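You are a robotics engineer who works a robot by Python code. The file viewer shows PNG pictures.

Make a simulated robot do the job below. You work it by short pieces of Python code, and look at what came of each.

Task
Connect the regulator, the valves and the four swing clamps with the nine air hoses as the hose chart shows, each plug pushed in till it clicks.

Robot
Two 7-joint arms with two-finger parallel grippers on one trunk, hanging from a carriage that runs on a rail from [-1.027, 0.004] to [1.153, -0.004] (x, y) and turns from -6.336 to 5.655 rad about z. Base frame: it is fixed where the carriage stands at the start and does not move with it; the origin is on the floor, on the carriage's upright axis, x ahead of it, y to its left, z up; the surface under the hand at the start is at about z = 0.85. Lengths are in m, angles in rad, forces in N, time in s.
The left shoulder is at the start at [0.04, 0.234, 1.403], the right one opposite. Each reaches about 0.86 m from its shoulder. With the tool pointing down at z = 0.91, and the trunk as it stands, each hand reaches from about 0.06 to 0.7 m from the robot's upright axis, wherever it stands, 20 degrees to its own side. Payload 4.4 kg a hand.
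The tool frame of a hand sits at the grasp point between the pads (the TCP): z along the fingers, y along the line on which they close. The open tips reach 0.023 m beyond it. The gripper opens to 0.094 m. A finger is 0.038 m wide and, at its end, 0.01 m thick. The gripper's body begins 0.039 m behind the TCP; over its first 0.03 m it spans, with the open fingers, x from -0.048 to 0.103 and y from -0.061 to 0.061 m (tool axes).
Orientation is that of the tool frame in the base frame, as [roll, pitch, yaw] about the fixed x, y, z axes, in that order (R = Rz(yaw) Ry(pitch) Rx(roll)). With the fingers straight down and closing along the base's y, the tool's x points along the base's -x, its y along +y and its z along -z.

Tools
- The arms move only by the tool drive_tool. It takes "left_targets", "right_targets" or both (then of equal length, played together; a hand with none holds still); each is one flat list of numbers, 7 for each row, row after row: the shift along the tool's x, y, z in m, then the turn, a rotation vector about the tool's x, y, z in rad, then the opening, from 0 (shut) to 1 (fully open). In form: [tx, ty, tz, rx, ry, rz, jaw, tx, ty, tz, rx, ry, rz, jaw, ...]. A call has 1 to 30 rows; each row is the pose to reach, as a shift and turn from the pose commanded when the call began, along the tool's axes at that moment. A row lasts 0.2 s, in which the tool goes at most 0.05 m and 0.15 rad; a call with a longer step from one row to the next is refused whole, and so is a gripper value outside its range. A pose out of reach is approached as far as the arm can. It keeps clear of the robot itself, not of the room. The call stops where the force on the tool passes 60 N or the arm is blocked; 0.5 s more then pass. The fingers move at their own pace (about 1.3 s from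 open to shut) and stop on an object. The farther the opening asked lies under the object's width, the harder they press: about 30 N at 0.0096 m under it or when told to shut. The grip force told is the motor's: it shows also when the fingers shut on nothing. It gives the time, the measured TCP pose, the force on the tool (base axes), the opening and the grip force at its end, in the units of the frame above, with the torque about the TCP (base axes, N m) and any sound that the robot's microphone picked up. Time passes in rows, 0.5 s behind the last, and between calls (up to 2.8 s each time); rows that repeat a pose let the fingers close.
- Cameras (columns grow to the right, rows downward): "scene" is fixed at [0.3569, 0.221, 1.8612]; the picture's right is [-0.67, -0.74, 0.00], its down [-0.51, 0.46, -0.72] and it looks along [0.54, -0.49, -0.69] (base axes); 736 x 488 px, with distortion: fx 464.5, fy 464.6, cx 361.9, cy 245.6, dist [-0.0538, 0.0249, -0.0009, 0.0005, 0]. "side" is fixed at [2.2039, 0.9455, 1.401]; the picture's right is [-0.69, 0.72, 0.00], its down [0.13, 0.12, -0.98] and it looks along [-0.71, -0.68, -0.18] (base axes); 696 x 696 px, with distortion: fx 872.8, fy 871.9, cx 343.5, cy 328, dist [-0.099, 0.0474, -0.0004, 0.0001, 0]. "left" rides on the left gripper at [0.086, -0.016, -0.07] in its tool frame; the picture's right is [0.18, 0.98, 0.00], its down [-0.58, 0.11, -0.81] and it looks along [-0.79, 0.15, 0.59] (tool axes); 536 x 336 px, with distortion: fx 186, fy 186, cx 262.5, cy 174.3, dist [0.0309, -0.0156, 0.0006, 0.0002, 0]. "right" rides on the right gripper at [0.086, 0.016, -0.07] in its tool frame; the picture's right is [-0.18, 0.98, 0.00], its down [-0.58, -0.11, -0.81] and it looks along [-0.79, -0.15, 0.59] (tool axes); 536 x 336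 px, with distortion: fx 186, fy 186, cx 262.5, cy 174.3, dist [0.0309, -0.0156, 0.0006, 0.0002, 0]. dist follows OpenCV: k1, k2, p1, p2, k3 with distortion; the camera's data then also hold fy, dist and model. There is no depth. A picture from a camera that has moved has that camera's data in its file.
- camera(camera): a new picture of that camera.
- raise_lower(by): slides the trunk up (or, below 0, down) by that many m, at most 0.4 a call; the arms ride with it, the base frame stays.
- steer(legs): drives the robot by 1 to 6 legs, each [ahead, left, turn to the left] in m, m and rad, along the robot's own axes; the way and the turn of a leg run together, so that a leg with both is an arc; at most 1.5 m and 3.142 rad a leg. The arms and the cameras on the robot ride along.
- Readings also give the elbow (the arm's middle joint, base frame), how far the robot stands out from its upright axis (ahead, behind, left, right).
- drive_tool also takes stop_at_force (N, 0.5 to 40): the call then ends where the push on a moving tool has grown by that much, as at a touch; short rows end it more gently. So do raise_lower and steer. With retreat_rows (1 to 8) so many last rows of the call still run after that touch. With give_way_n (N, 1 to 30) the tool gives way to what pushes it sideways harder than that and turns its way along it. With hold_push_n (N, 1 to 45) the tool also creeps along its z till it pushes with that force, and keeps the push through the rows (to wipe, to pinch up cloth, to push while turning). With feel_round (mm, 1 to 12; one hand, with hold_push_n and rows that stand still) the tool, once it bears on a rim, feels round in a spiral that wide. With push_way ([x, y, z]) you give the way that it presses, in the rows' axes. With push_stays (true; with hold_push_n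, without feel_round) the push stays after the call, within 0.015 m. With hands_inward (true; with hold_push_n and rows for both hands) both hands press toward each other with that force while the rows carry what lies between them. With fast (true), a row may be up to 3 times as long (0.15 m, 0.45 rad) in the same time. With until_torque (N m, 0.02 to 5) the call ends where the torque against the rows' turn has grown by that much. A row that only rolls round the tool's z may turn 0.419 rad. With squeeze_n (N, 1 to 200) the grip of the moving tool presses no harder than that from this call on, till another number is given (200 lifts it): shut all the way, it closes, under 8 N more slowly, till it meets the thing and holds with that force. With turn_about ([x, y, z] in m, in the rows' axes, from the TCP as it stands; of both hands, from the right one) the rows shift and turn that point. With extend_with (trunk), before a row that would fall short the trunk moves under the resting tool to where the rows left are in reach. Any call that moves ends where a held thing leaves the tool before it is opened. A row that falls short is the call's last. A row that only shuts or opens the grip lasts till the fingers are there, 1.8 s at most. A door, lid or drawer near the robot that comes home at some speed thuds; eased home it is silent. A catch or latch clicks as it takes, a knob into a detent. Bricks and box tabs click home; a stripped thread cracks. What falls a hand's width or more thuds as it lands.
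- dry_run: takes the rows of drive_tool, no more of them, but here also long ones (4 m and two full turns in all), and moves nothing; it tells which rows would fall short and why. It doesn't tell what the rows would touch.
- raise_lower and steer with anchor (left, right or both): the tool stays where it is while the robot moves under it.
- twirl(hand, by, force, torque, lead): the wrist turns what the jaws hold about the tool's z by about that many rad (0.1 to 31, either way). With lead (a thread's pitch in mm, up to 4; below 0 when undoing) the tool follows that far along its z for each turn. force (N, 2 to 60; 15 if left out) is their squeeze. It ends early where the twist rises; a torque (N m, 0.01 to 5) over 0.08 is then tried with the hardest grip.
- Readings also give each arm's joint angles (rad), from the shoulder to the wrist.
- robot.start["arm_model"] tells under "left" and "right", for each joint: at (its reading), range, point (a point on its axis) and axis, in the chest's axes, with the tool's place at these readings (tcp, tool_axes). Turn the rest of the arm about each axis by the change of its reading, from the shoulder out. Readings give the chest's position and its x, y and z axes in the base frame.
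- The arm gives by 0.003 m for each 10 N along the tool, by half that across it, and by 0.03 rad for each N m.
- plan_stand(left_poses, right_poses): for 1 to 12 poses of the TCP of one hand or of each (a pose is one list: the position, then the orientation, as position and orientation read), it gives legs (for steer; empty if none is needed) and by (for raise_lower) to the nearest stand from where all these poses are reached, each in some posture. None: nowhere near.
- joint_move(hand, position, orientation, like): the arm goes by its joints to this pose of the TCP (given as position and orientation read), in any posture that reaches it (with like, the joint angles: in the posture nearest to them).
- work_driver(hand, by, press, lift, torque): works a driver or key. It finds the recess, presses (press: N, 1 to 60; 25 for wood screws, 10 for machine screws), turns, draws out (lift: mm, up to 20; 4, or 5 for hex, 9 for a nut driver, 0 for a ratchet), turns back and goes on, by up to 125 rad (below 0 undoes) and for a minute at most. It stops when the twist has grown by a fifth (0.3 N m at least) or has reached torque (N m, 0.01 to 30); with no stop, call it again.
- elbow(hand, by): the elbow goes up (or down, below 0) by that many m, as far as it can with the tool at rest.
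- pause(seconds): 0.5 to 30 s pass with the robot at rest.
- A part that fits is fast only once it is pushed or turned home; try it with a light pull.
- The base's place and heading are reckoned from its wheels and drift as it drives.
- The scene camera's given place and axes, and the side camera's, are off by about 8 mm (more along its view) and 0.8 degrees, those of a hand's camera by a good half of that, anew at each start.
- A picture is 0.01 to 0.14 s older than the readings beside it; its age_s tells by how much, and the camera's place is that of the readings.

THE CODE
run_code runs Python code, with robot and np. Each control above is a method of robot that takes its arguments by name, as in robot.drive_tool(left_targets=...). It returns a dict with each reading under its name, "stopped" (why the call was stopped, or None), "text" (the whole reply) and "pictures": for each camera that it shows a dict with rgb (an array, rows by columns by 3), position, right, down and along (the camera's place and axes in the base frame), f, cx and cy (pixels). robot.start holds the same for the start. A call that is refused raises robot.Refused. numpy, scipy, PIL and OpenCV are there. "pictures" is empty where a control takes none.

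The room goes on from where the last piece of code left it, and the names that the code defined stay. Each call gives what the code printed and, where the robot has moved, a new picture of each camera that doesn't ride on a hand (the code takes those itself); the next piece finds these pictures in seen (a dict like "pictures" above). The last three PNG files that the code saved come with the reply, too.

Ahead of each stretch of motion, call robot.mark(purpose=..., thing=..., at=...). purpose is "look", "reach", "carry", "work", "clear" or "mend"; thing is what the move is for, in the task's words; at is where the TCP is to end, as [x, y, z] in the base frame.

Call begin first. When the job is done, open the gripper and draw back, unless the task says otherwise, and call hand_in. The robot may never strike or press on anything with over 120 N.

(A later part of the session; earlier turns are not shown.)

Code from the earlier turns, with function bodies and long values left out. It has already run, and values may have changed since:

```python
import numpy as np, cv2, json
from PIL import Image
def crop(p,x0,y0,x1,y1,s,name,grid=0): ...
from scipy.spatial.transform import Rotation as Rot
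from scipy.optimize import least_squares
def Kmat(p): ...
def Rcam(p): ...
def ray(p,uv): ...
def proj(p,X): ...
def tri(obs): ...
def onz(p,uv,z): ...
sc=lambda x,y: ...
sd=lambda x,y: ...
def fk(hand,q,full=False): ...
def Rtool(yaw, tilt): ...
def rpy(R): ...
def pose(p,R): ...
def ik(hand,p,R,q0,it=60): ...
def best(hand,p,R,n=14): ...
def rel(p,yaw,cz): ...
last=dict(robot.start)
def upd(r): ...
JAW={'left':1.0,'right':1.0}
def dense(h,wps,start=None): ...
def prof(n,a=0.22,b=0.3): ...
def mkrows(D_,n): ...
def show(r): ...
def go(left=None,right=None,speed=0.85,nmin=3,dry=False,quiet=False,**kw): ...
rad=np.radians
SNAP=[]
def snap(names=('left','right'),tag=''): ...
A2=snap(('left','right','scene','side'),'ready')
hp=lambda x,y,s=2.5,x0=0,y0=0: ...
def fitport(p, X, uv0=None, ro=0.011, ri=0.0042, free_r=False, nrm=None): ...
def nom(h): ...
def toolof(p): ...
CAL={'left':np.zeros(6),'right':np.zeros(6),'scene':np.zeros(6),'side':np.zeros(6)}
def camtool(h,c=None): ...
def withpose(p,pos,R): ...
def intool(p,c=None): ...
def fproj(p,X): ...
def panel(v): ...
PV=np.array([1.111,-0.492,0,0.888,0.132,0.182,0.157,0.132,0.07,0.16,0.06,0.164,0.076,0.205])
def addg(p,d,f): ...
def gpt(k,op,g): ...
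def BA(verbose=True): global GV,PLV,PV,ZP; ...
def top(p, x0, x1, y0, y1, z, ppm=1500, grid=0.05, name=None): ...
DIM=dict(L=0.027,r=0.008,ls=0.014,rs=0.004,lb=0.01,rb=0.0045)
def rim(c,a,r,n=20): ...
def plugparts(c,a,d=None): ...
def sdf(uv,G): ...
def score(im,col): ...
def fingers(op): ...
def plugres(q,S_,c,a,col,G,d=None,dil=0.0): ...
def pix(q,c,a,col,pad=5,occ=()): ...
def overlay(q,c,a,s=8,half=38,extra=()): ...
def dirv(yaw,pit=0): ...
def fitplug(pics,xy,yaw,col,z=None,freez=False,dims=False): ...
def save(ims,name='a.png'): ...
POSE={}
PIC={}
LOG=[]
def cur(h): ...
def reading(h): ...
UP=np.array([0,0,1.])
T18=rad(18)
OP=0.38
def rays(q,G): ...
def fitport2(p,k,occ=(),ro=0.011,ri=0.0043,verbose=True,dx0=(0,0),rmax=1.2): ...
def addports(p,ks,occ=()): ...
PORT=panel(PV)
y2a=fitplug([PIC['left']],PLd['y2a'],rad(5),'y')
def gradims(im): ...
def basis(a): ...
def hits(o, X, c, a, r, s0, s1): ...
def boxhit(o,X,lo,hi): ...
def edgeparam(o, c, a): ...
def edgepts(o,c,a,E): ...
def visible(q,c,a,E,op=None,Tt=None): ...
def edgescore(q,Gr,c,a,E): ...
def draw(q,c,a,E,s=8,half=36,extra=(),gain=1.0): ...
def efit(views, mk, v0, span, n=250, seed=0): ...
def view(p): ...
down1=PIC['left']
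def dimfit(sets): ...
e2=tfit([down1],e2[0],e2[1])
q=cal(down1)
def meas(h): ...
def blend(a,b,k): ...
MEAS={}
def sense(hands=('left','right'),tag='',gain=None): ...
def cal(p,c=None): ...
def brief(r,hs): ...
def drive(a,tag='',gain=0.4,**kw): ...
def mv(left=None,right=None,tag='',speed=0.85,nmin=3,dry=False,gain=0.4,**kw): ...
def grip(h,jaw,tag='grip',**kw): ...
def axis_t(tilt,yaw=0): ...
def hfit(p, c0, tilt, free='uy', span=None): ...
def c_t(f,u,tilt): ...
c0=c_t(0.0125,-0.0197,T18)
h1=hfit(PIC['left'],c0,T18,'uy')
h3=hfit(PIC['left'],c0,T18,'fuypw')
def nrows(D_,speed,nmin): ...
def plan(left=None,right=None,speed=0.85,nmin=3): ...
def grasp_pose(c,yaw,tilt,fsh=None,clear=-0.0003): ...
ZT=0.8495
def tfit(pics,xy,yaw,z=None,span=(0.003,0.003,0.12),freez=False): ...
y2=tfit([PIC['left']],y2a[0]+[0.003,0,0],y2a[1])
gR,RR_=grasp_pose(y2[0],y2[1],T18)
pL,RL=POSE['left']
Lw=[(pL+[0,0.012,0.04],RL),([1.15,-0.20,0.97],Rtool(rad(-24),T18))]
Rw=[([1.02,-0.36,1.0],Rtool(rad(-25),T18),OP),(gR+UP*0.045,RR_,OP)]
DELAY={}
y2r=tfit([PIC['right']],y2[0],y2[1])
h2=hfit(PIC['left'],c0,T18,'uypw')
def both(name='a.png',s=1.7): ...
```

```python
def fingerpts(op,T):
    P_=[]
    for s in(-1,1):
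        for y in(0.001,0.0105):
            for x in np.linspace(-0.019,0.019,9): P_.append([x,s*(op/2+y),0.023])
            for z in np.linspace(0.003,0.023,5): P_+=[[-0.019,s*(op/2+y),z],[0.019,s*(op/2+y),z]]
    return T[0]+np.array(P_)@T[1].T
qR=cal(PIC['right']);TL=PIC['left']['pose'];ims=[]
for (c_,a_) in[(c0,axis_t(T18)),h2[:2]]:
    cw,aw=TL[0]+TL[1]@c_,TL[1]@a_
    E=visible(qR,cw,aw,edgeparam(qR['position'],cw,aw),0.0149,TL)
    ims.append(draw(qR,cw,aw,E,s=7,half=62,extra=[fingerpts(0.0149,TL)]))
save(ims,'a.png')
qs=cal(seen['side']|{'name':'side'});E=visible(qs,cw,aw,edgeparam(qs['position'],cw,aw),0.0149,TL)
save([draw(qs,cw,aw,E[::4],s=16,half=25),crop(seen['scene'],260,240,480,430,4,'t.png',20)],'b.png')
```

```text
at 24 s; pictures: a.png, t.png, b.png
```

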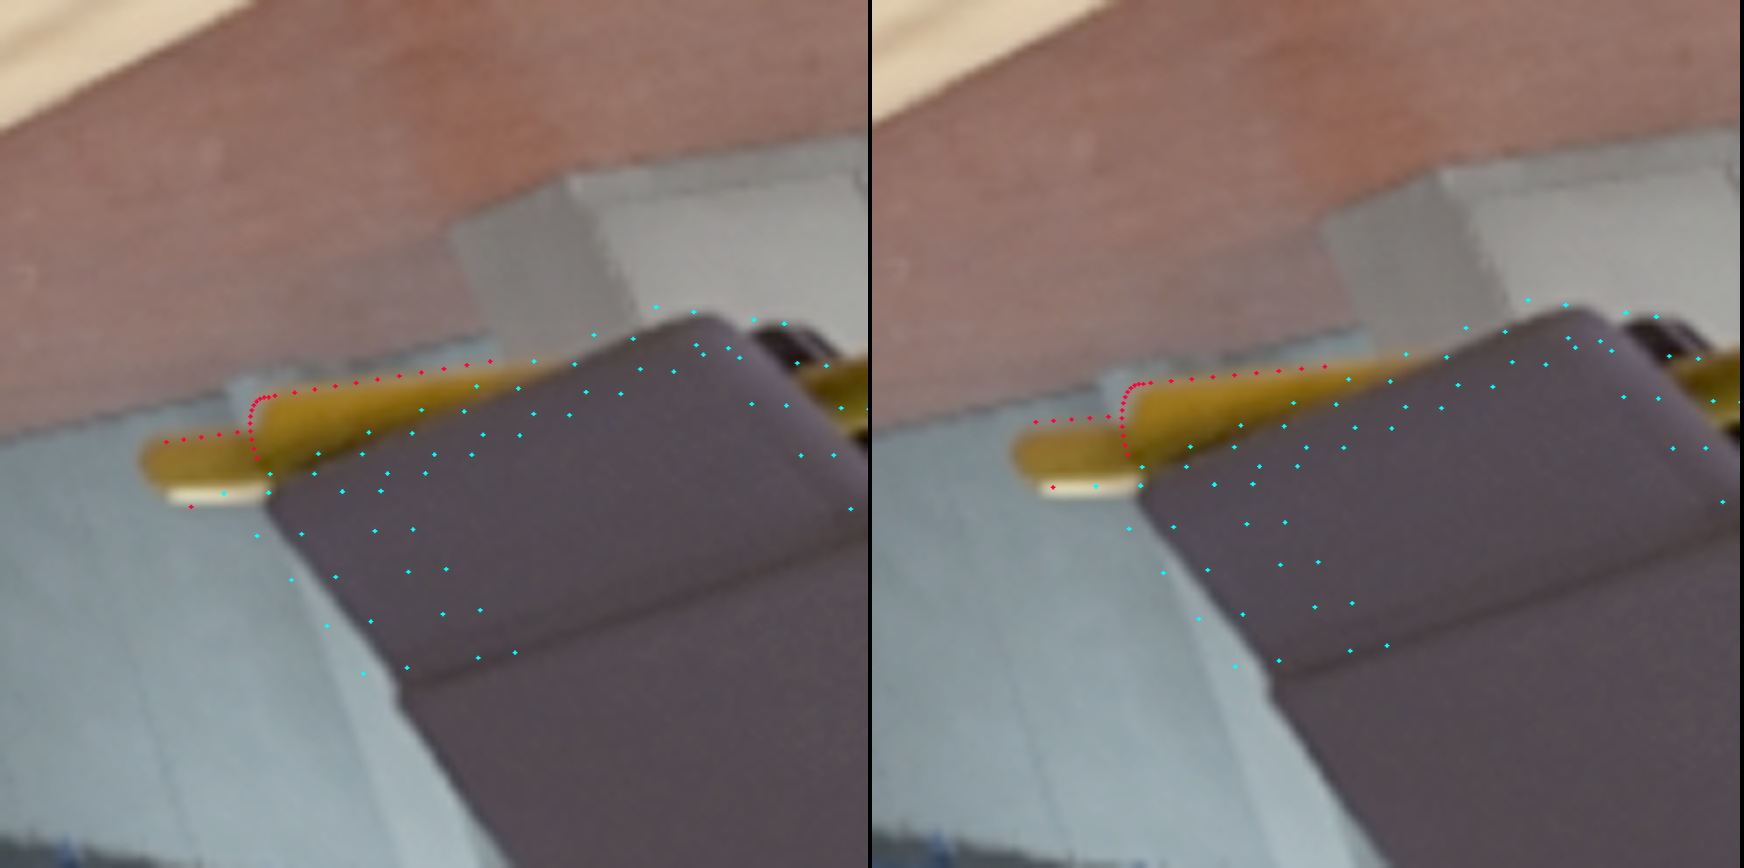

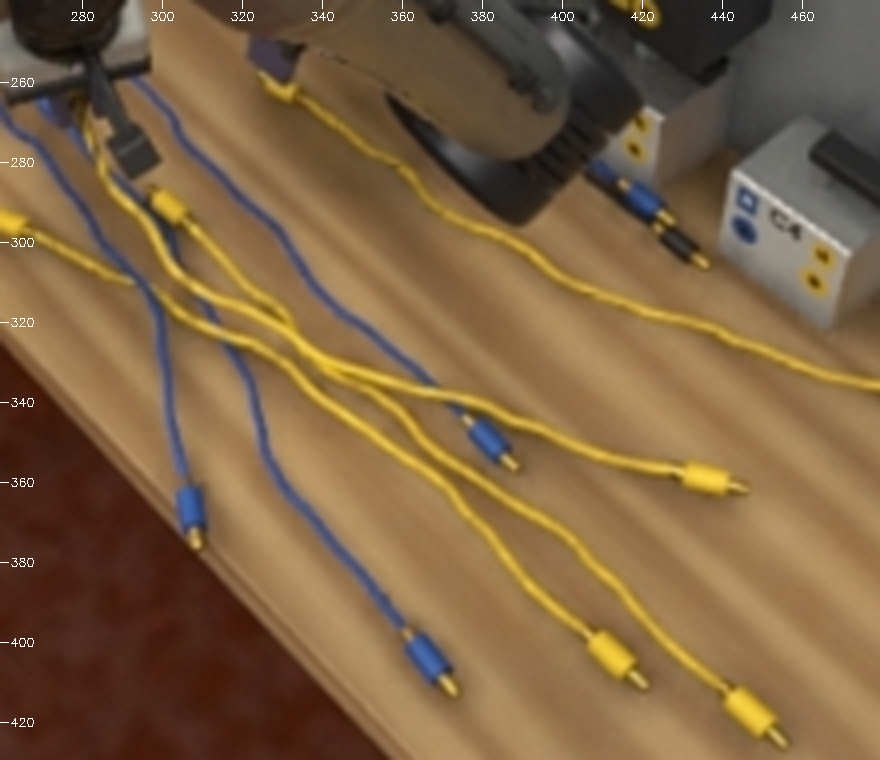

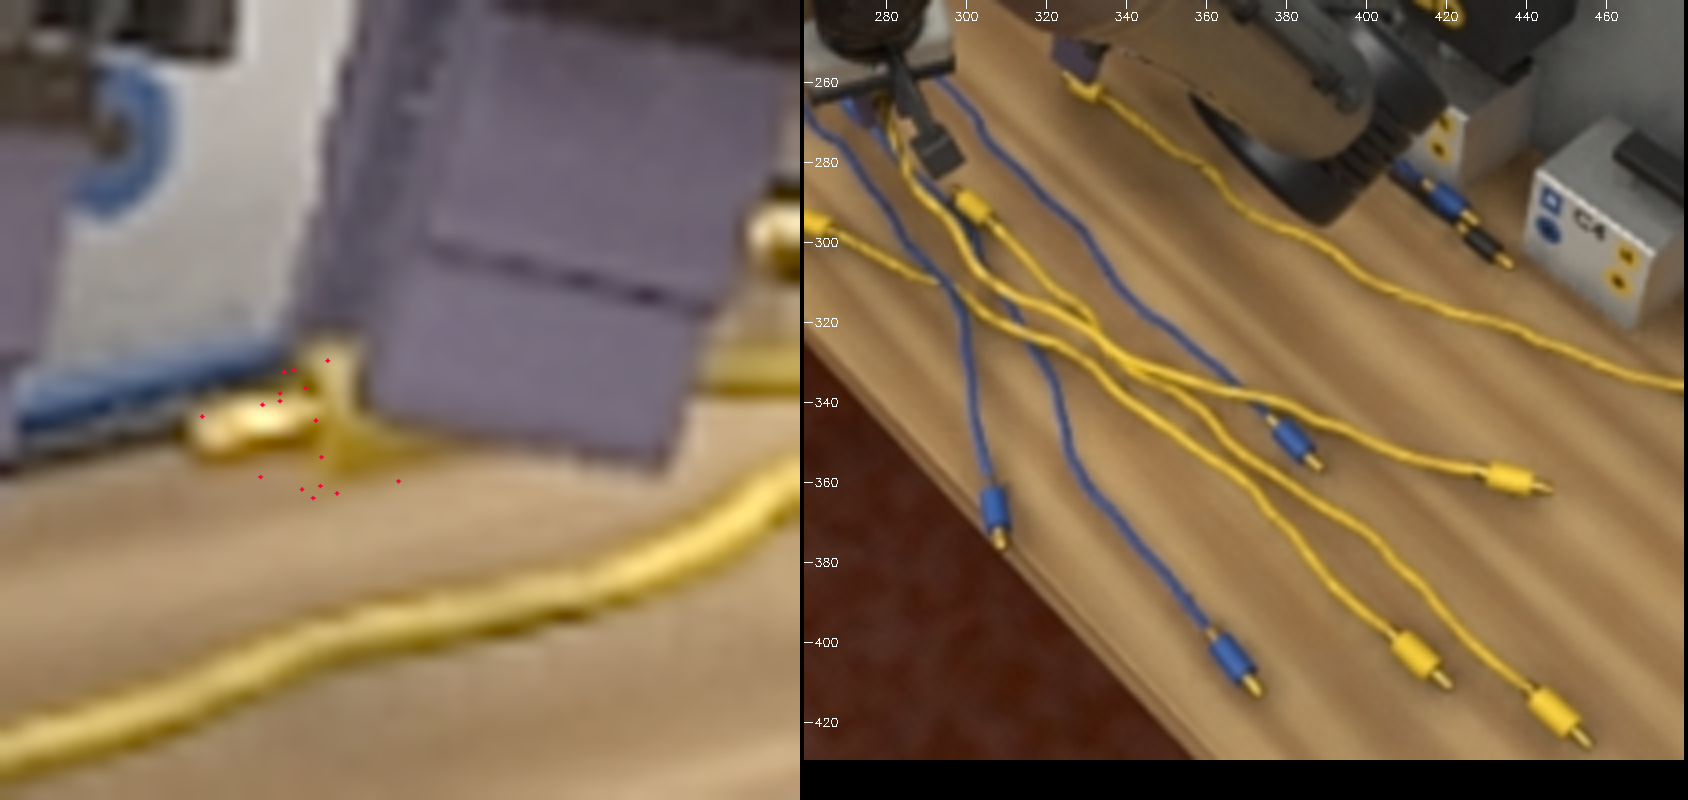

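```python
hfit(down1,c0,T18,'uypw')
def descend_close(h,g,Rg,speed=0.4):
    a=plan(**{h:[(g,Rg,JAW[h])]},speed=speed);v=a[h+'_targets'];v+=v[-7:-1]+[0.0]
    return drive(a,'grip')
gR,RR_=grasp_pose(y2r[0],y2r[1],T18)
descend_close('right',gR,RR_)
c0=c_t(0.0125,-0.0197,T18)
h1=hfit(PIC['right'],c0,T18,'uy');h2=hfit(PIC['right'],c0,T18,'uypw')
save(h1[2]+h2[2],'b.png');both()
```

```text
in hand {'u': 0.49, 'y': -0.08, 'p': -2.1, 'w': -1.25} score 0.543
t=25.7 stopped=None
 right: F=[0.0, 0.1, -0.5] T=[0.03, -0.01, 0.0] open=0.0147 g=29.9 q=[0.55, -0.03, -1.44, 0.98, 0.82, -0.92, -0.72]
  right at [ 1.1243 -0.3679  0.8774] off cmd mm [-0.3 -0.1  0.5] mrad [ 0.2  2.6 -3.2]
 in hand {'u': -0.03, 'y': -0.08} score 0.621
 in hand {'u': -0.31, 'y': -0.13, 'p': -1.41, 'w': -0.01} score 0.626
at 26 s; pictures: scene, side, b.png, a.png
```

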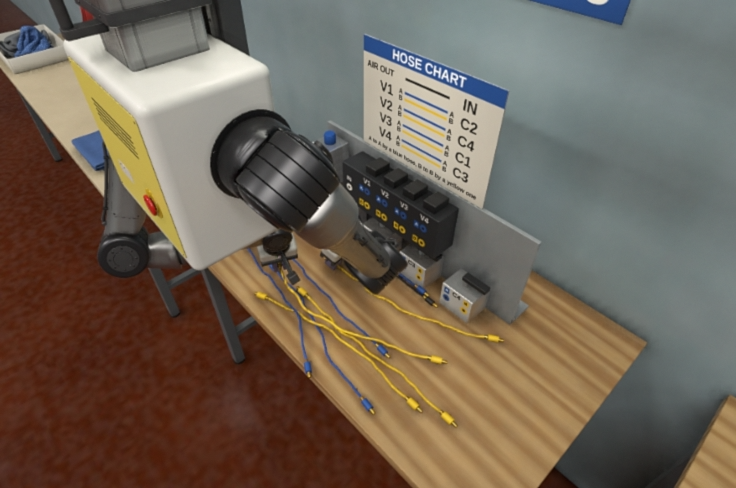

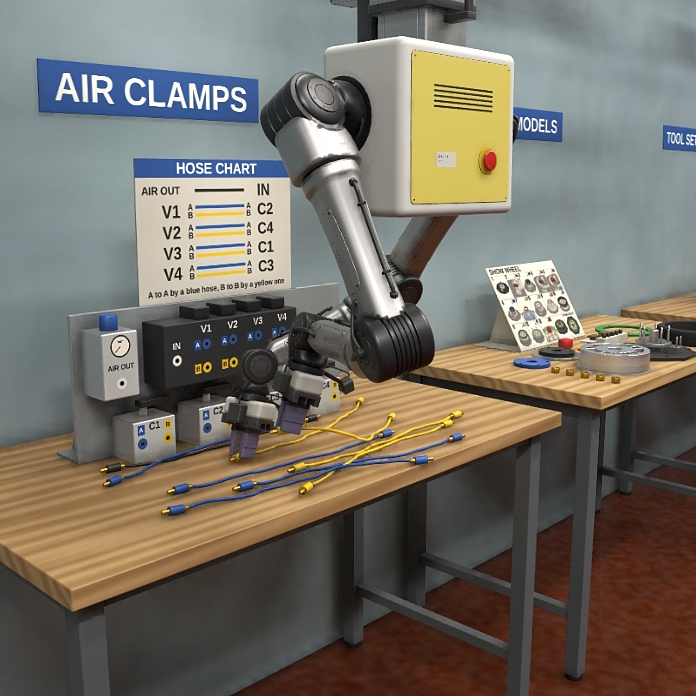

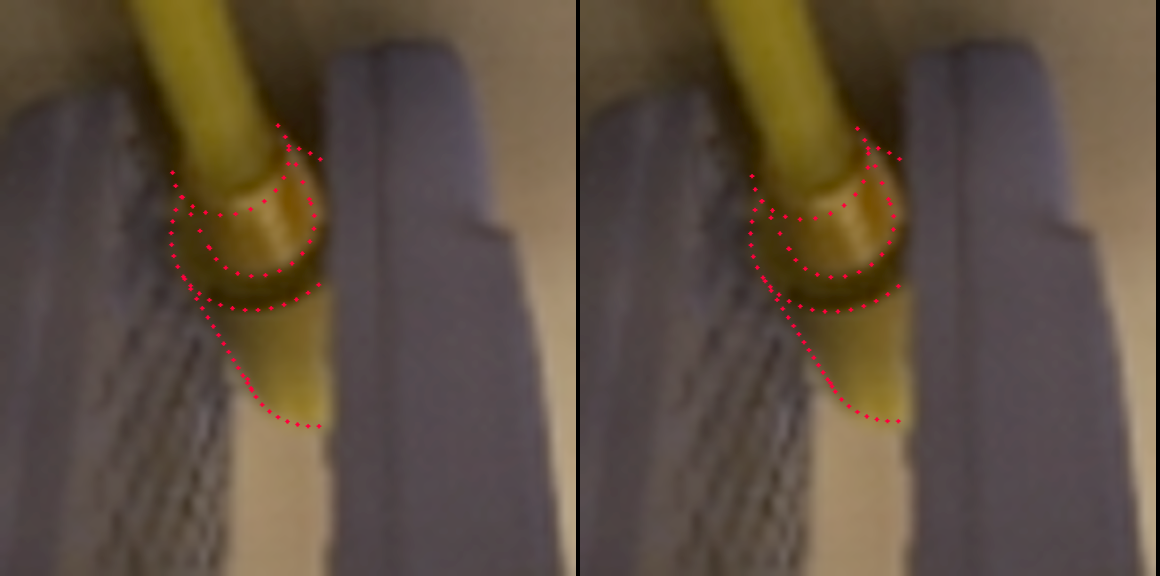

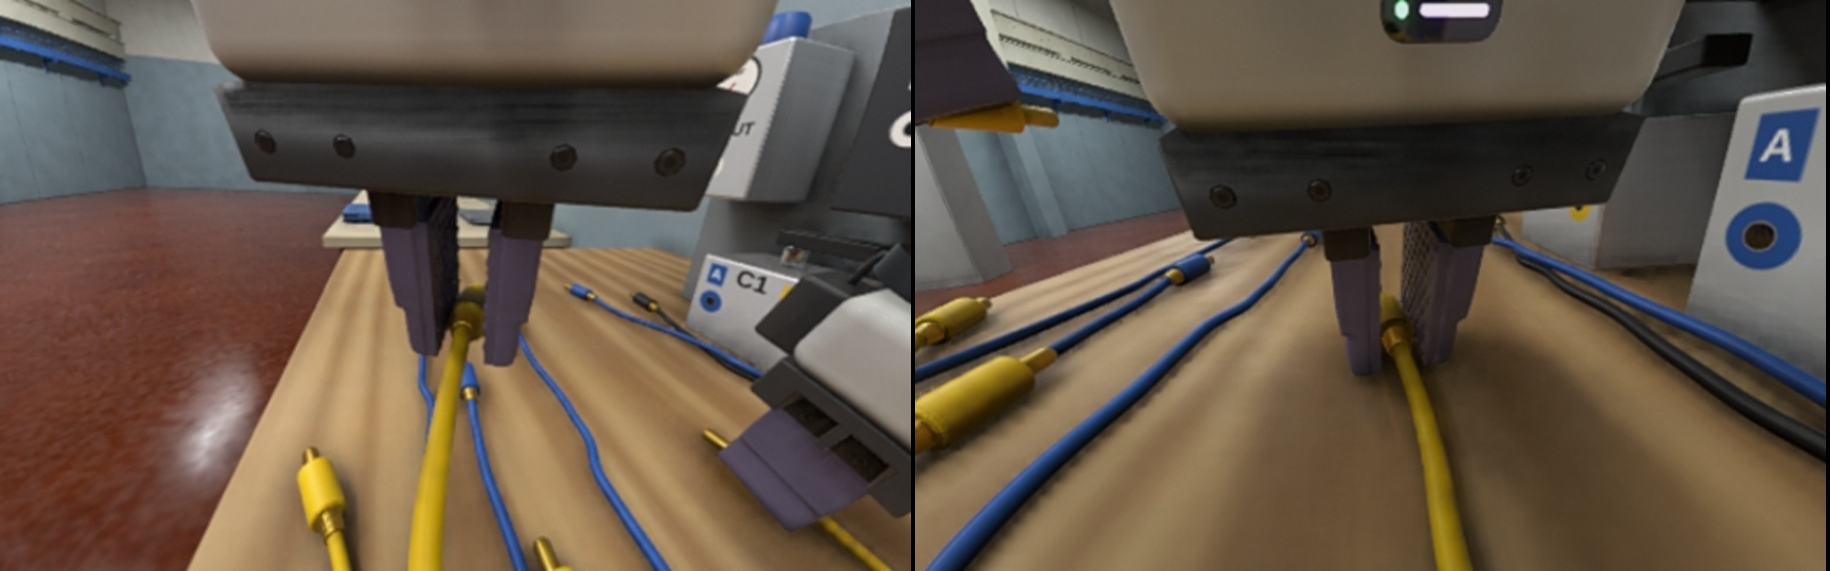

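```python
def NRM(): return np.array([np.sin(PV[2]),-np.cos(PV[2]),0])   # direction of pushing in
def ins_pose(k,ct,tilt,stand,off=(0,0,0),dp=0.0):
    R=Rtool(PV[2]-np.pi/2,tilt+dp);tip=ct+axis_t(tilt+dp)*(DIM['L']/2+0.014)
    return PORT[k]+np.array(off)-NRM()*stand-R@tip,R
def occl(p,ct=None,at=None):
    q=intool(p);op=p['open'];O=[]
    for s in(-1,1):
        O.append(fproj(q,np.array([[x,s*(op/2+y),z] for x in(-0.019,0.0195) for y in(0.0005,0.011) for z in(-0.039,0.0235)])))
        O.append(fproj(q,np.array([[x,s*(op/2+y),z] for x in(-0.019,0.0195) for y in(0.0005,0.0155) for z in(-0.039,0.005)])))
    O.append(fproj(q,np.array([[x,y,z] for x in(-0.027,0.027) for y in(-0.049,0.049) for z in(-0.085,-0.0395)])))
    if ct is not None: O+=[fproj(q,x) for x in plugparts(ct,at)]
    return O
def drawports(p,res,name=None,s=4,box=(130,70,400,240),ct=None,at=None,stand=None):
    q=cal(p);x0,y0,x1,y1=box;im=cv2.resize(p['rgb'][y0:y1,x0:x1],None,fx=s,fy=s,interpolation=cv2.INTER_CUBIC);im=(255*(im/255.)**0.8).astype(np.uint8)
    def dots(X,col):
        for u in fproj(q,X): cv2.circle(im,tuple(int(x) for x in np.round(((u-[x0,y0]+0.5)*s-0.5)*16)),20,col,-1,cv2.LINE_AA,4)
    for X in res: dots(np.vstack([rim(X,NRM(),0.011,28),rim(X,NRM(),0.0043,12)]),(255,0,60))
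    if ct is not None:
        cw,aw=q['pt']+q['Rt_']@ct,q['Rt_']@at;dots(edgepts(q['position'],cw,aw,visible(q,cw,aw,edgeparam(q['position'],cw,aw),p['open'],(q['pt'],q['Rt_'])))[0],(0,255,255))
    im=im[::-1,::-1].copy()
    if name: Image.fromarray(im).save(name)
    return im
cR=c0.copy()
pI,RI=ins_pose('C3B',cR,T18,0.02,off=(0,0,-0.001))
pR,RR_=POSE['right']
robot.mark(purpose="carry",thing="yellow hose plug to C3 B",at=list(map(float,pI)))
mv(right=[(pR+[-0.008,0,0.04],Rtool(rad(3),T18)),([1.02,-0.365,0.95],Rtool(rad(-45),T18)),(pI+[0.012,0.02,0.008],Rtool(rad(-85),T18)),(pI,RI)],tag='stand',speed=0.8)
h2=hfit(PIC['right'],cR,T18,'uypw');h1=hfit(PIC['right'],cR,T18,'uy')
O=occl(PIC['right'],*h1[:2]);res=[fitport2(PIC['right'],k,O)[0] for k in('C3B','C3A','C4A','C4B','C2B')]
drawports(PIC['right'],res,'b.png',ct=h1[0],at=h1[1],box=(100,70,440,240));both()
```

```text
t=30.0 stopped=None
 right: F=[-0.1, 0.1, -0.2] T=[-0.01, -0.01, -0.01] open=0.0144 g=30.3 q=[0.24, 0.31, -0.89, 1.44, 0.15, -1.16, 0.84]
  right at [ 0.9008 -0.4299  0.9078] off cmd mm [ 0.6 -0.9 -0.4] mrad [-2.9 -1.3  0.3]
 in hand {'u': -0.08, 'y': 0.07, 'p': -0.17, 'w': 0.94} score 0.59
 in hand {'u': -0.07, 'y': -0.05} score 0.583
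 port C3B off mm [-0.09 -0.25] blur 1.81 rms 2.5 n 64 dist 0.177
 port C3A off mm [-0.28 -0.16] blur 0.77 rms 5.4 n 677 dist 0.18
 port C4A off mm [-0.26 -0.4 ] blur 0.75 rms 6.8 n 454 dist 0.213
 port C4B off mm [-0.41 -0.43] blur 1.03 rms 6.0 n 402 dist 0.252
 port C2B off mm [-0.2  -0.11] blur 1.34 rms 8.4 n 886 dist 0.223
at 30 s; pictures: scene, side, b.png, a.png
```

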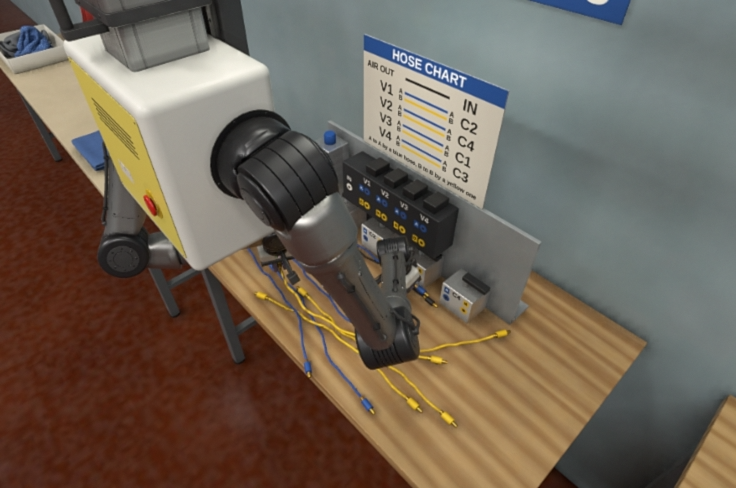

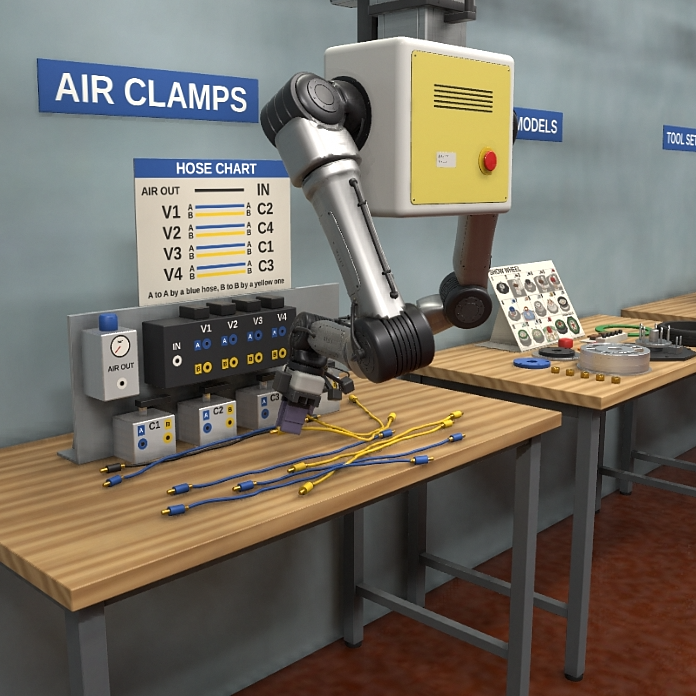

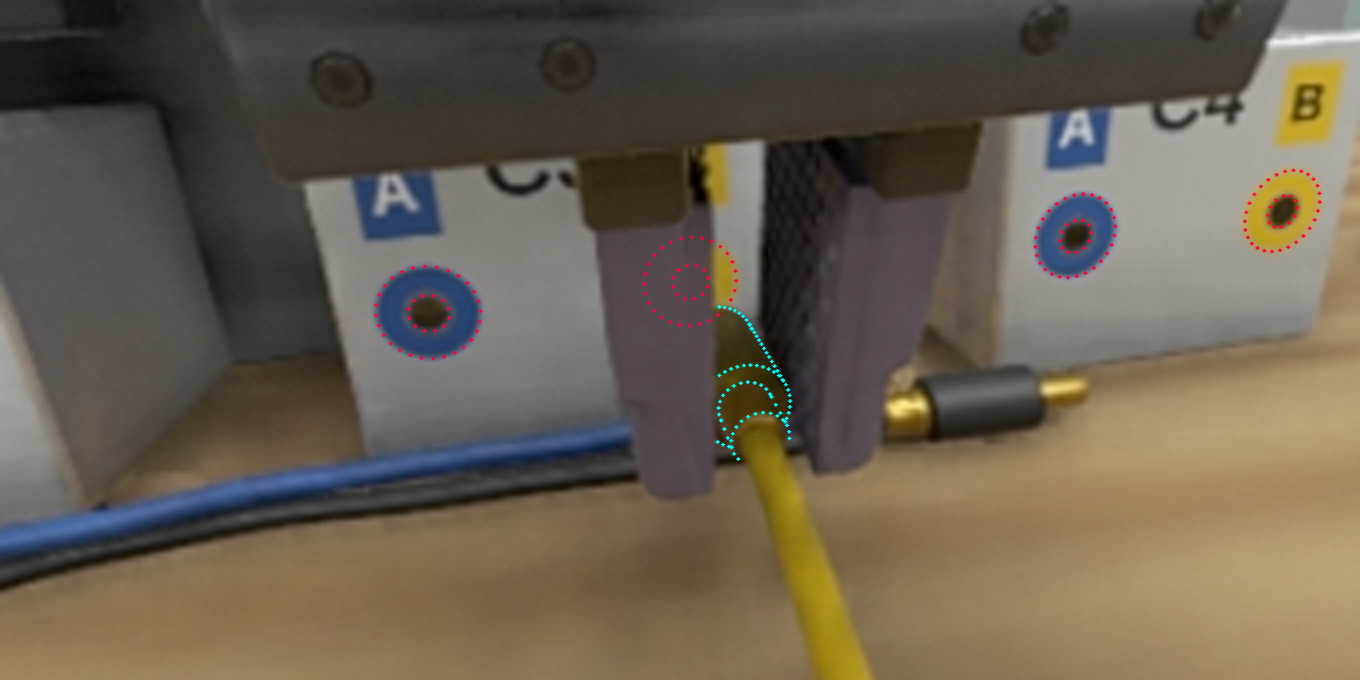

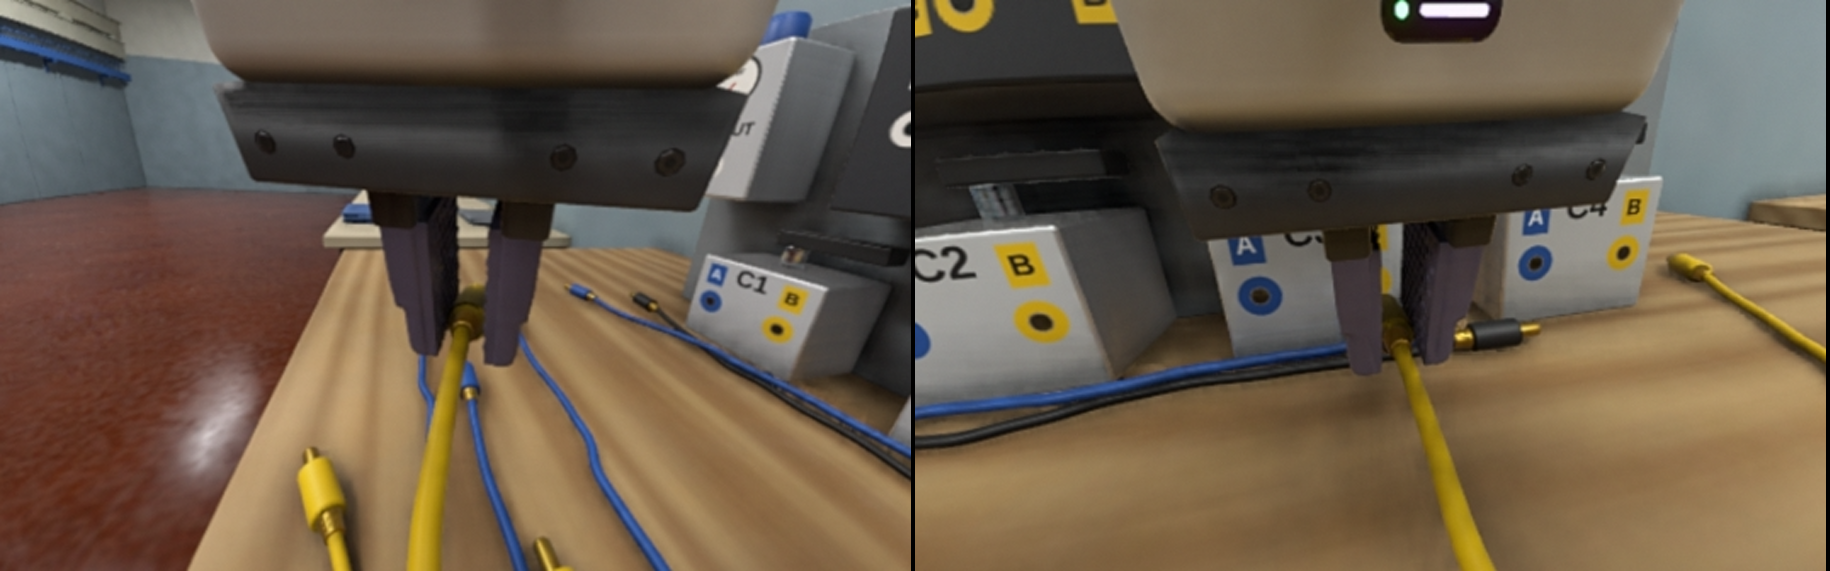

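```python
def tipw(h,ct,at,T=None):
    p,R=T or MEAS[h];return p+R@(ct+at*(DIM['L']/2+0.014))
def depth(h,X,ct,at):
    e=tipw(h,ct,at)-X;n=NRM();print('  tip depth mm',round(e@n*1e3,1),'lateral',np.round((e-(e@n)*n)[[0,2]]*1e3,1));return e@n
def push_rows(h,X,ct,at,depths,Rn=None):
    p0,R0=POSE[h];Rn=R0 if Rn is None else Rn;rows=[]
    for d in depths:
        p=X+NRM()*d-Rn@(ct+at*(DIM['L']/2+0.014));rows+=list(R0.T@(p-p0))+list(Rot.from_matrix(R0.T@Rn).as_rotvec())+[JAW[h]]
    return {h+'_targets':[float(x) for x in rows]}
XT=PORT['C3B']+np.array([-0.00027,0,-0.00025]);aR=axis_t(T18);cR=h1[0].copy();cR[1]=0
robot.mark(purpose="work",thing="yellow hose plug into C3 B",at=list(map(float,pI+NRM()*0.034)))
r=drive(push_rows('right',XT,cR,aR,[-0.015,-0.010,-0.005,-0.002,0,0.002,0.004,0.006,0.008,0.010,0.012,0.014,0.015]),'push',stop_at_force=14)
print(r['text']);depth('right',XT,cR,aR)
h2=hfit(PIC['right'],cR,T18,'uypw')
drawports(PIC['right'],[PORT['C3A']],'b.png',ct=cR,at=aR,box=(100,70,440,240))
```

```text
t=32.7 stopped=None
 right: F=[-0.4, 8.5, 2.6] T=[0.04, -0.02, -0.03] open=0.0144 g=30.4 q=[0.3, 0.28, -0.87, 1.36, 0.19, -1.14, 0.8]
  right at [ 0.9004 -0.4577  0.9083] off cmd mm [ 0.5  6.2 -0.8] mrad [5.9 2.1 0.1]
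time_s: 32.7
left_position: [1.1494, -0.198, 0.9693]
left_orientation: [3.14, 0.308, 2.728]
left_wrist_force: [0.0, 0.7, -0.4]
left_ft_torque: [-0.02, -0.02, 0.04]
left_opening: 0.0149
left_grasp_force: 29.6
left_joint angles: [-0.534, -0.026, -0.429, 2.025, -0.543, -1.536, 1.557]
left_elbow: [1.2331, 0.1188, 1.1649]
right_position: [0.9011, -0.4577, 0.909]
right_orientation: [-3.139, 0.31, 1.571]
right_wrist_force: [-0.4, 8.5, 2.6]
right_ft_torque: [0.04, -0.02, -0.03]
right_opening: 0.0144
right_grasp_force: 30.4
right_joint angles: [0.305, 0.276, -0.874, 1.356, 0.19, -1.141, 0.798]
right_elbow: [0.7014, -0.1663, 1.1577]
right joints allow a turn about the tool's z of: [2.269, -5.061]
trunk travel left (down, up): [-0.639, 0.131]
robot x, y, heading: [1.0203, 0.001, -1.591]
stands out: [0.488, 0.202, 0.297, 0.397]
chest position: [1.0203, -0.0026, 1.5029]
chest axes: [[-0.0186, -0.9998, -0.0011], [0.9998, -0.0186, -0.0001], [0.0001, -0.0011, 1.0]]
  tip depth mm 8.6 lateral [ 0.5 -1. ]
 in hand {'u': 0.59, 'y': -0.04, 'p': 5.47, 'w': 0.95} score 0.602
at 33 s; pictures: scene, side, b.png
```

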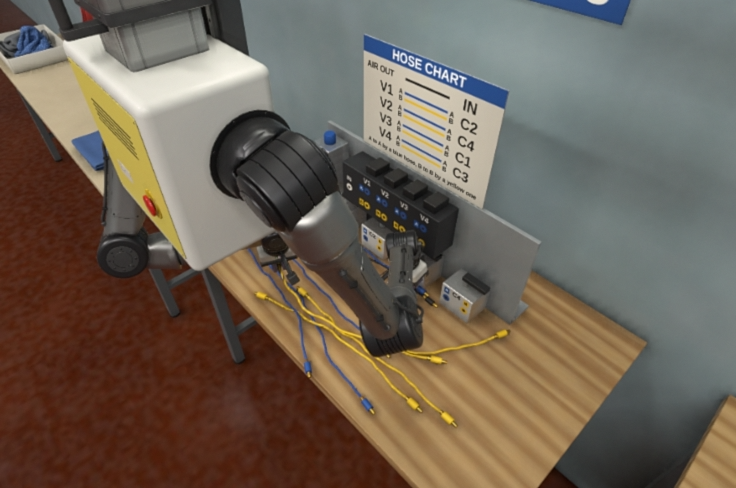

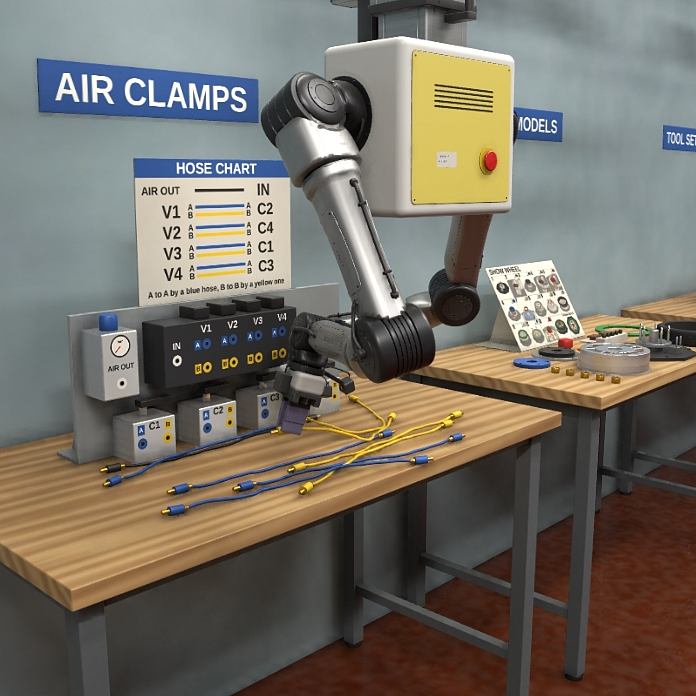

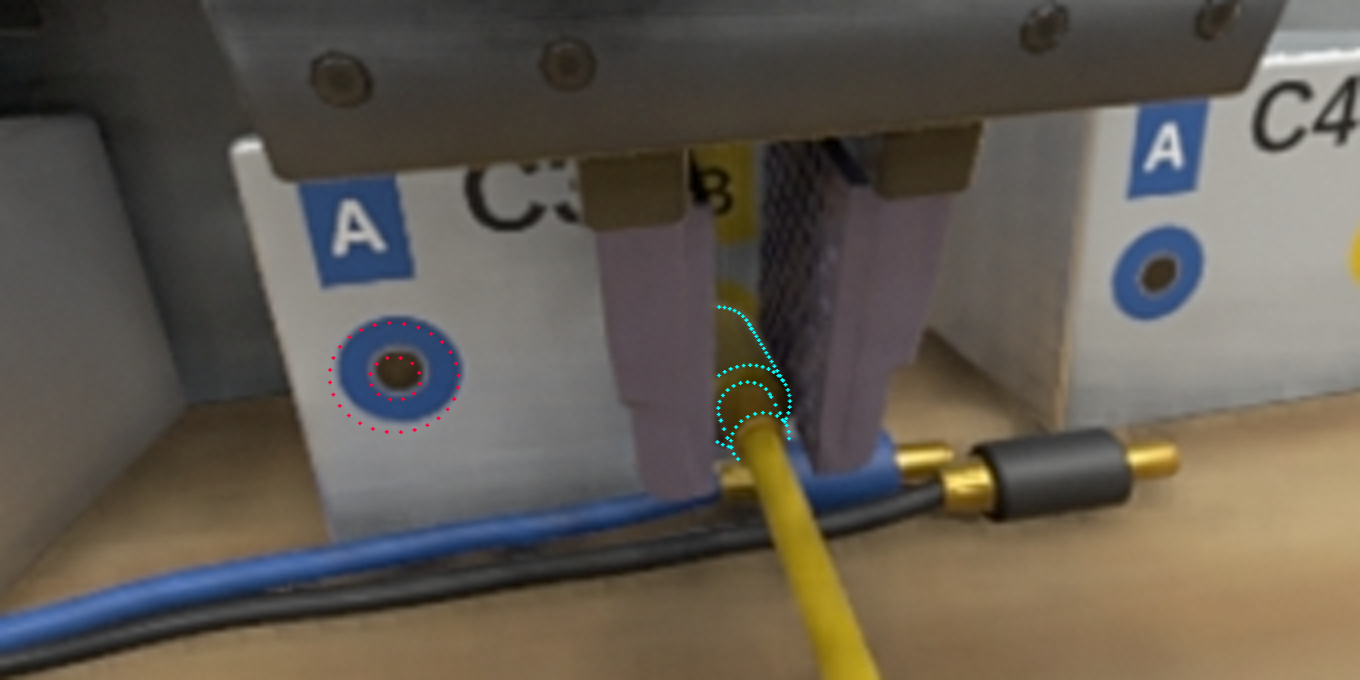

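```python
POSE['right']=blend(MEAS['right'],POSE['right'],1/0.6);PIC['right']['pose']=MEAS['right']
print(POSE['right'][0],MEAS['right'][0])
def locate(h,ks,ct=None,at=None,verbose=True,free_y=True):
    # shift of the panel as this picture sees it (pose of the picture held)
    p=PIC[h];O=occl(p,ct,at);q=cal(p);obs=[]
    for k in ks:
        try: Xm,uv,rms=fitport2(p,k,O,verbose=verbose);obs.append((k,uv))
        except Exception as e: print(k,'fail',e)
    f=lambda d:np.r_[np.concatenate([(fproj(q,PORT[k]+d)[0]-uv)/0.25 for k,uv in obs]),d[1]/(0.003 if free_y else 0.0007)]
    s=least_squares(f,np.zeros(3),x_scale=1e-3,loss='soft_l1');print(' panel shift mm',np.round(s.x*1e3,2),'res px',np.round(s.fun[:-1]*0.25,1));return s.x
d=locate('right',['C3A','C4A','C4B','C2B'],cR,aR)
depth('right',PORT['C3B']+d,cR,aR)
crop(PIC['right'],230,120,300,190,12,'a.png')
```

```text
[ 0.8999 -0.4639  0.909 ] [ 0.9004 -0.4577  0.9083]
 port C3A off mm [ 0.14 -0.79] blur 0.71 rms 7.3 n 930 dist 0.154
 port C4A off mm [-0.4  -1.12] blur 0.76 rms 7.0 n 587 dist 0.192
 port C4B off mm [-0.85 -1.19] blur 1.13 rms 7.0 n 504 dist 0.235
 port C2B off mm [ 0.56 -0.71] blur 1.47 rms 9.1 n 1216 dist 0.203
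 panel shift mm [ 0.05  0.55 -0.65] res px [ 0.1 -0.1 -0.1  0.3  0.1  0.3 -0.1 -0.2]
  tip depth mm 9.2 lateral [ 0.2 -0.6]
at 33 s; pictures: a.png
```

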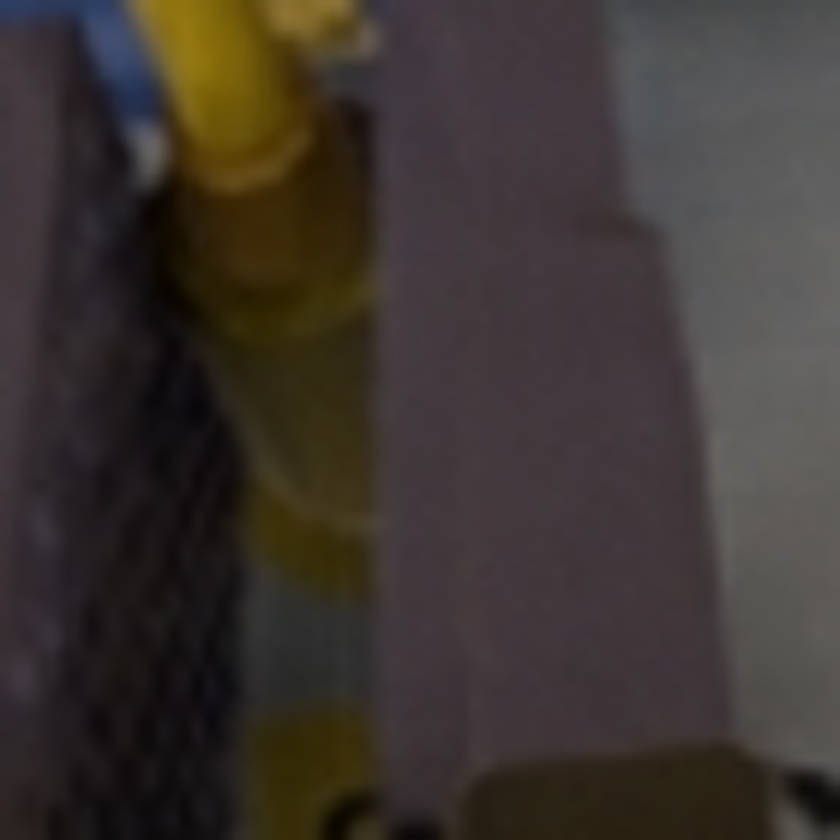

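```python
def drive(a,tag='',gain=0.4,load=False,**kw):
    hs=[k.split('_')[0] for k in a];r=upd(robot.drive_tool(**a,**kw));brief(r,hs);g_={}
    for h in hs:
        v=np.array(a[h+'_targets'][-7:]);JAW[h]=float(v[6]);p,R=POSE[h]
        POSE[h]=(p+R@v[:3],R@Rot.from_rotvec(v[3:6]).as_matrix());g_[h]=1.0 if(r['stopped'] or 'hold_push_n' in kw or 'give_way_n' in kw) else (0.0 if load else gain)
    cmd={h:POSE[h] for h in hs};sense(tag=tag,gain=g_)
    for h in hs:
        if load: PIC[h]['pose']=MEAS[h]
        print(f'  {h} at {MEAS[h][0]} off cmd mm',np.round((MEAS[h][0]-cmd[h][0])*1e3,1),'mrad',np.round(Rot.from_matrix(MEAS[h][1]@cmd[h][1].T).as_rotvec()*1e3,1))
    return r
r=drive(push_rows('right',XT,cR,aR,[0.017,0.019,0.021,0.023,0.025]),'push',load=True,stop_at_force=16)
print([k for k in r if k not in last or 'sound' in k])
depth('right',XT,cR,aR)
d=locate('right',['C3A','C4A','C4B','C2B'],cR,aR,verbose=False);depth('right',PORT['C3B']+d,cR,aR)
crop(PIC['right'],230,120,300,190,12,'a.png')
```

```text
t=34.1 stopped=None
 right: F=[-0.1, 17.8, 6.5] T=[0.25, 0.04, -0.03] open=0.0145 g=29.5 q=[0.33, 0.27, -0.89, 1.33, 0.22, -1.14, 0.8]
 | heard: snap
  right at [ 0.9011 -0.4641  0.9086] off cmd mm [ 1.3  9.9 -0.5] mrad [16.2  0.9  2.1]
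[]
  tip depth mm 14.8 lateral [ 1.3 -1.1]
 panel shift mm [ 0.94 -0.39 -0.32] res px [ 0.3 -0.2 -0.1  0.2 -0.   0.2 -0.2 -0.1]
  tip depth mm 14.4 lateral [ 0.1 -1. ]
at 34 s; pictures: scene, side, a.png
```

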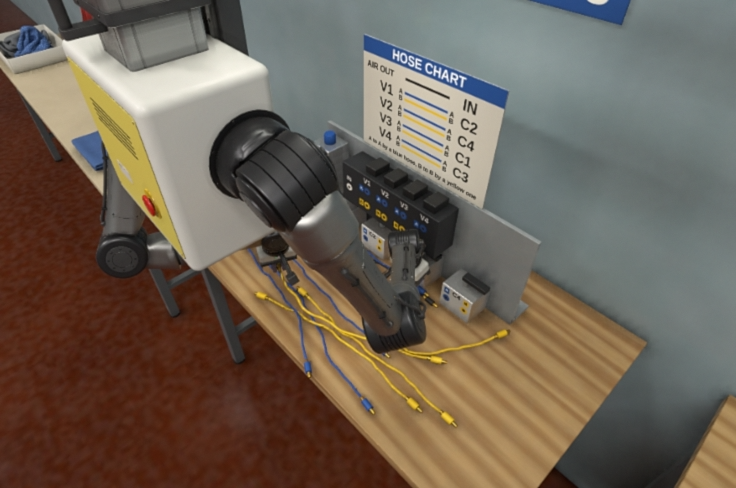

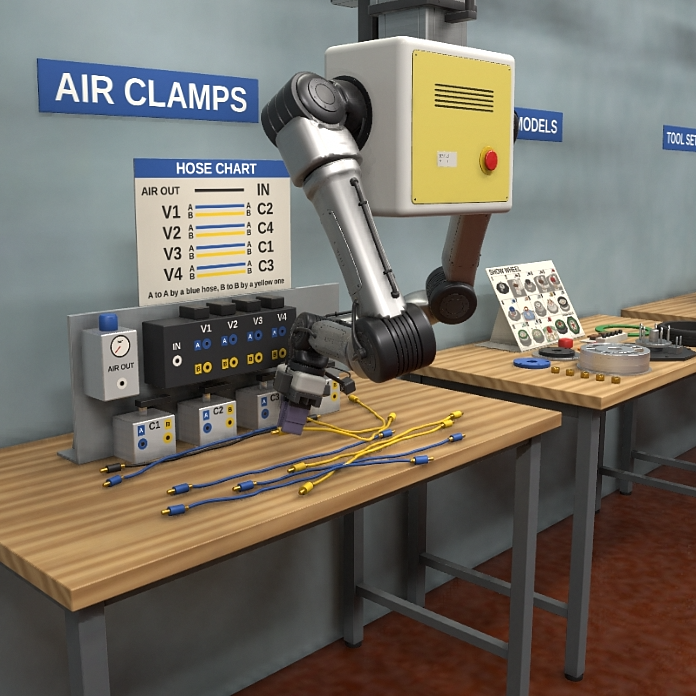

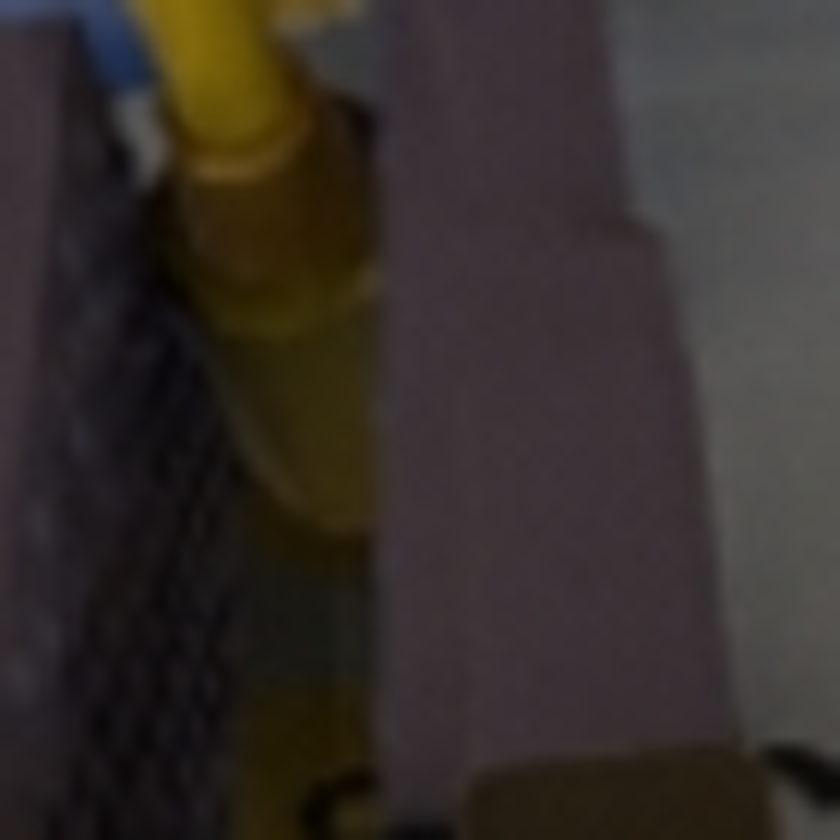

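```python
r=drive(push_rows('right',XT,cR,aR,[0.019,0.014,0.0105,0.0105,0.0105]),'pull',load=True)
depth('right',XT,cR,aR)
d=locate('right',['C3A','C4A','C4B','C2B'],cR,aR,verbose=False);depth('right',PORT['C3B']+d,cR,aR)
print([k for k in r.keys()])
```

```text
t=35.2 stopped=None
 right: F=[0.6, -8.1, -5.4] T=[0.06, -0.07, 0.03] open=0.0145 g=30.1 q=[0.31, 0.28, -0.89, 1.35, 0.2, -1.13, 0.81]
 | left_mean force: [-0.59, 0.16, -0.28]
 | right_mean force: [1.08, -7.35, -6.03]
  right at [ 0.8997 -0.4626  0.9091] off cmd mm [-0.2 -3.2  0.1] mrad [-4.6 -1.9  2.3]
  tip depth mm 13.8 lateral [-0.1  0.3]
 panel shift mm [-0.48  0.45 -0.02] res px [ 0.1 -0.2 -0.1  0.3  0.1  0.4 -0.1 -0.2]
  tip depth mm 14.2 lateral [0.2 0. ]
['stopped', 'text', 'time_s', 'left_position', 'left_orientation', 'left_wrist_force', 'left_mean force', 'left_ft_torque', 'left_opening', 'left_grasp_force', 'left_joint angles', 'left_elbow', 'right_position', 'right_orientation', 'right_wrist_force', 'right_mean force', 'right_ft_torque', 'right_opening', 'right_grasp_force', 'right_joint angles', 'right_elbow', "right joints allow a turn about the tool's z of", 'trunk travel left (down, up)', 'robot x, y, heading', 'stands out', 'chest position', 'chest axes', 'pictures']
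at 35 s; pictures: scene, side
```

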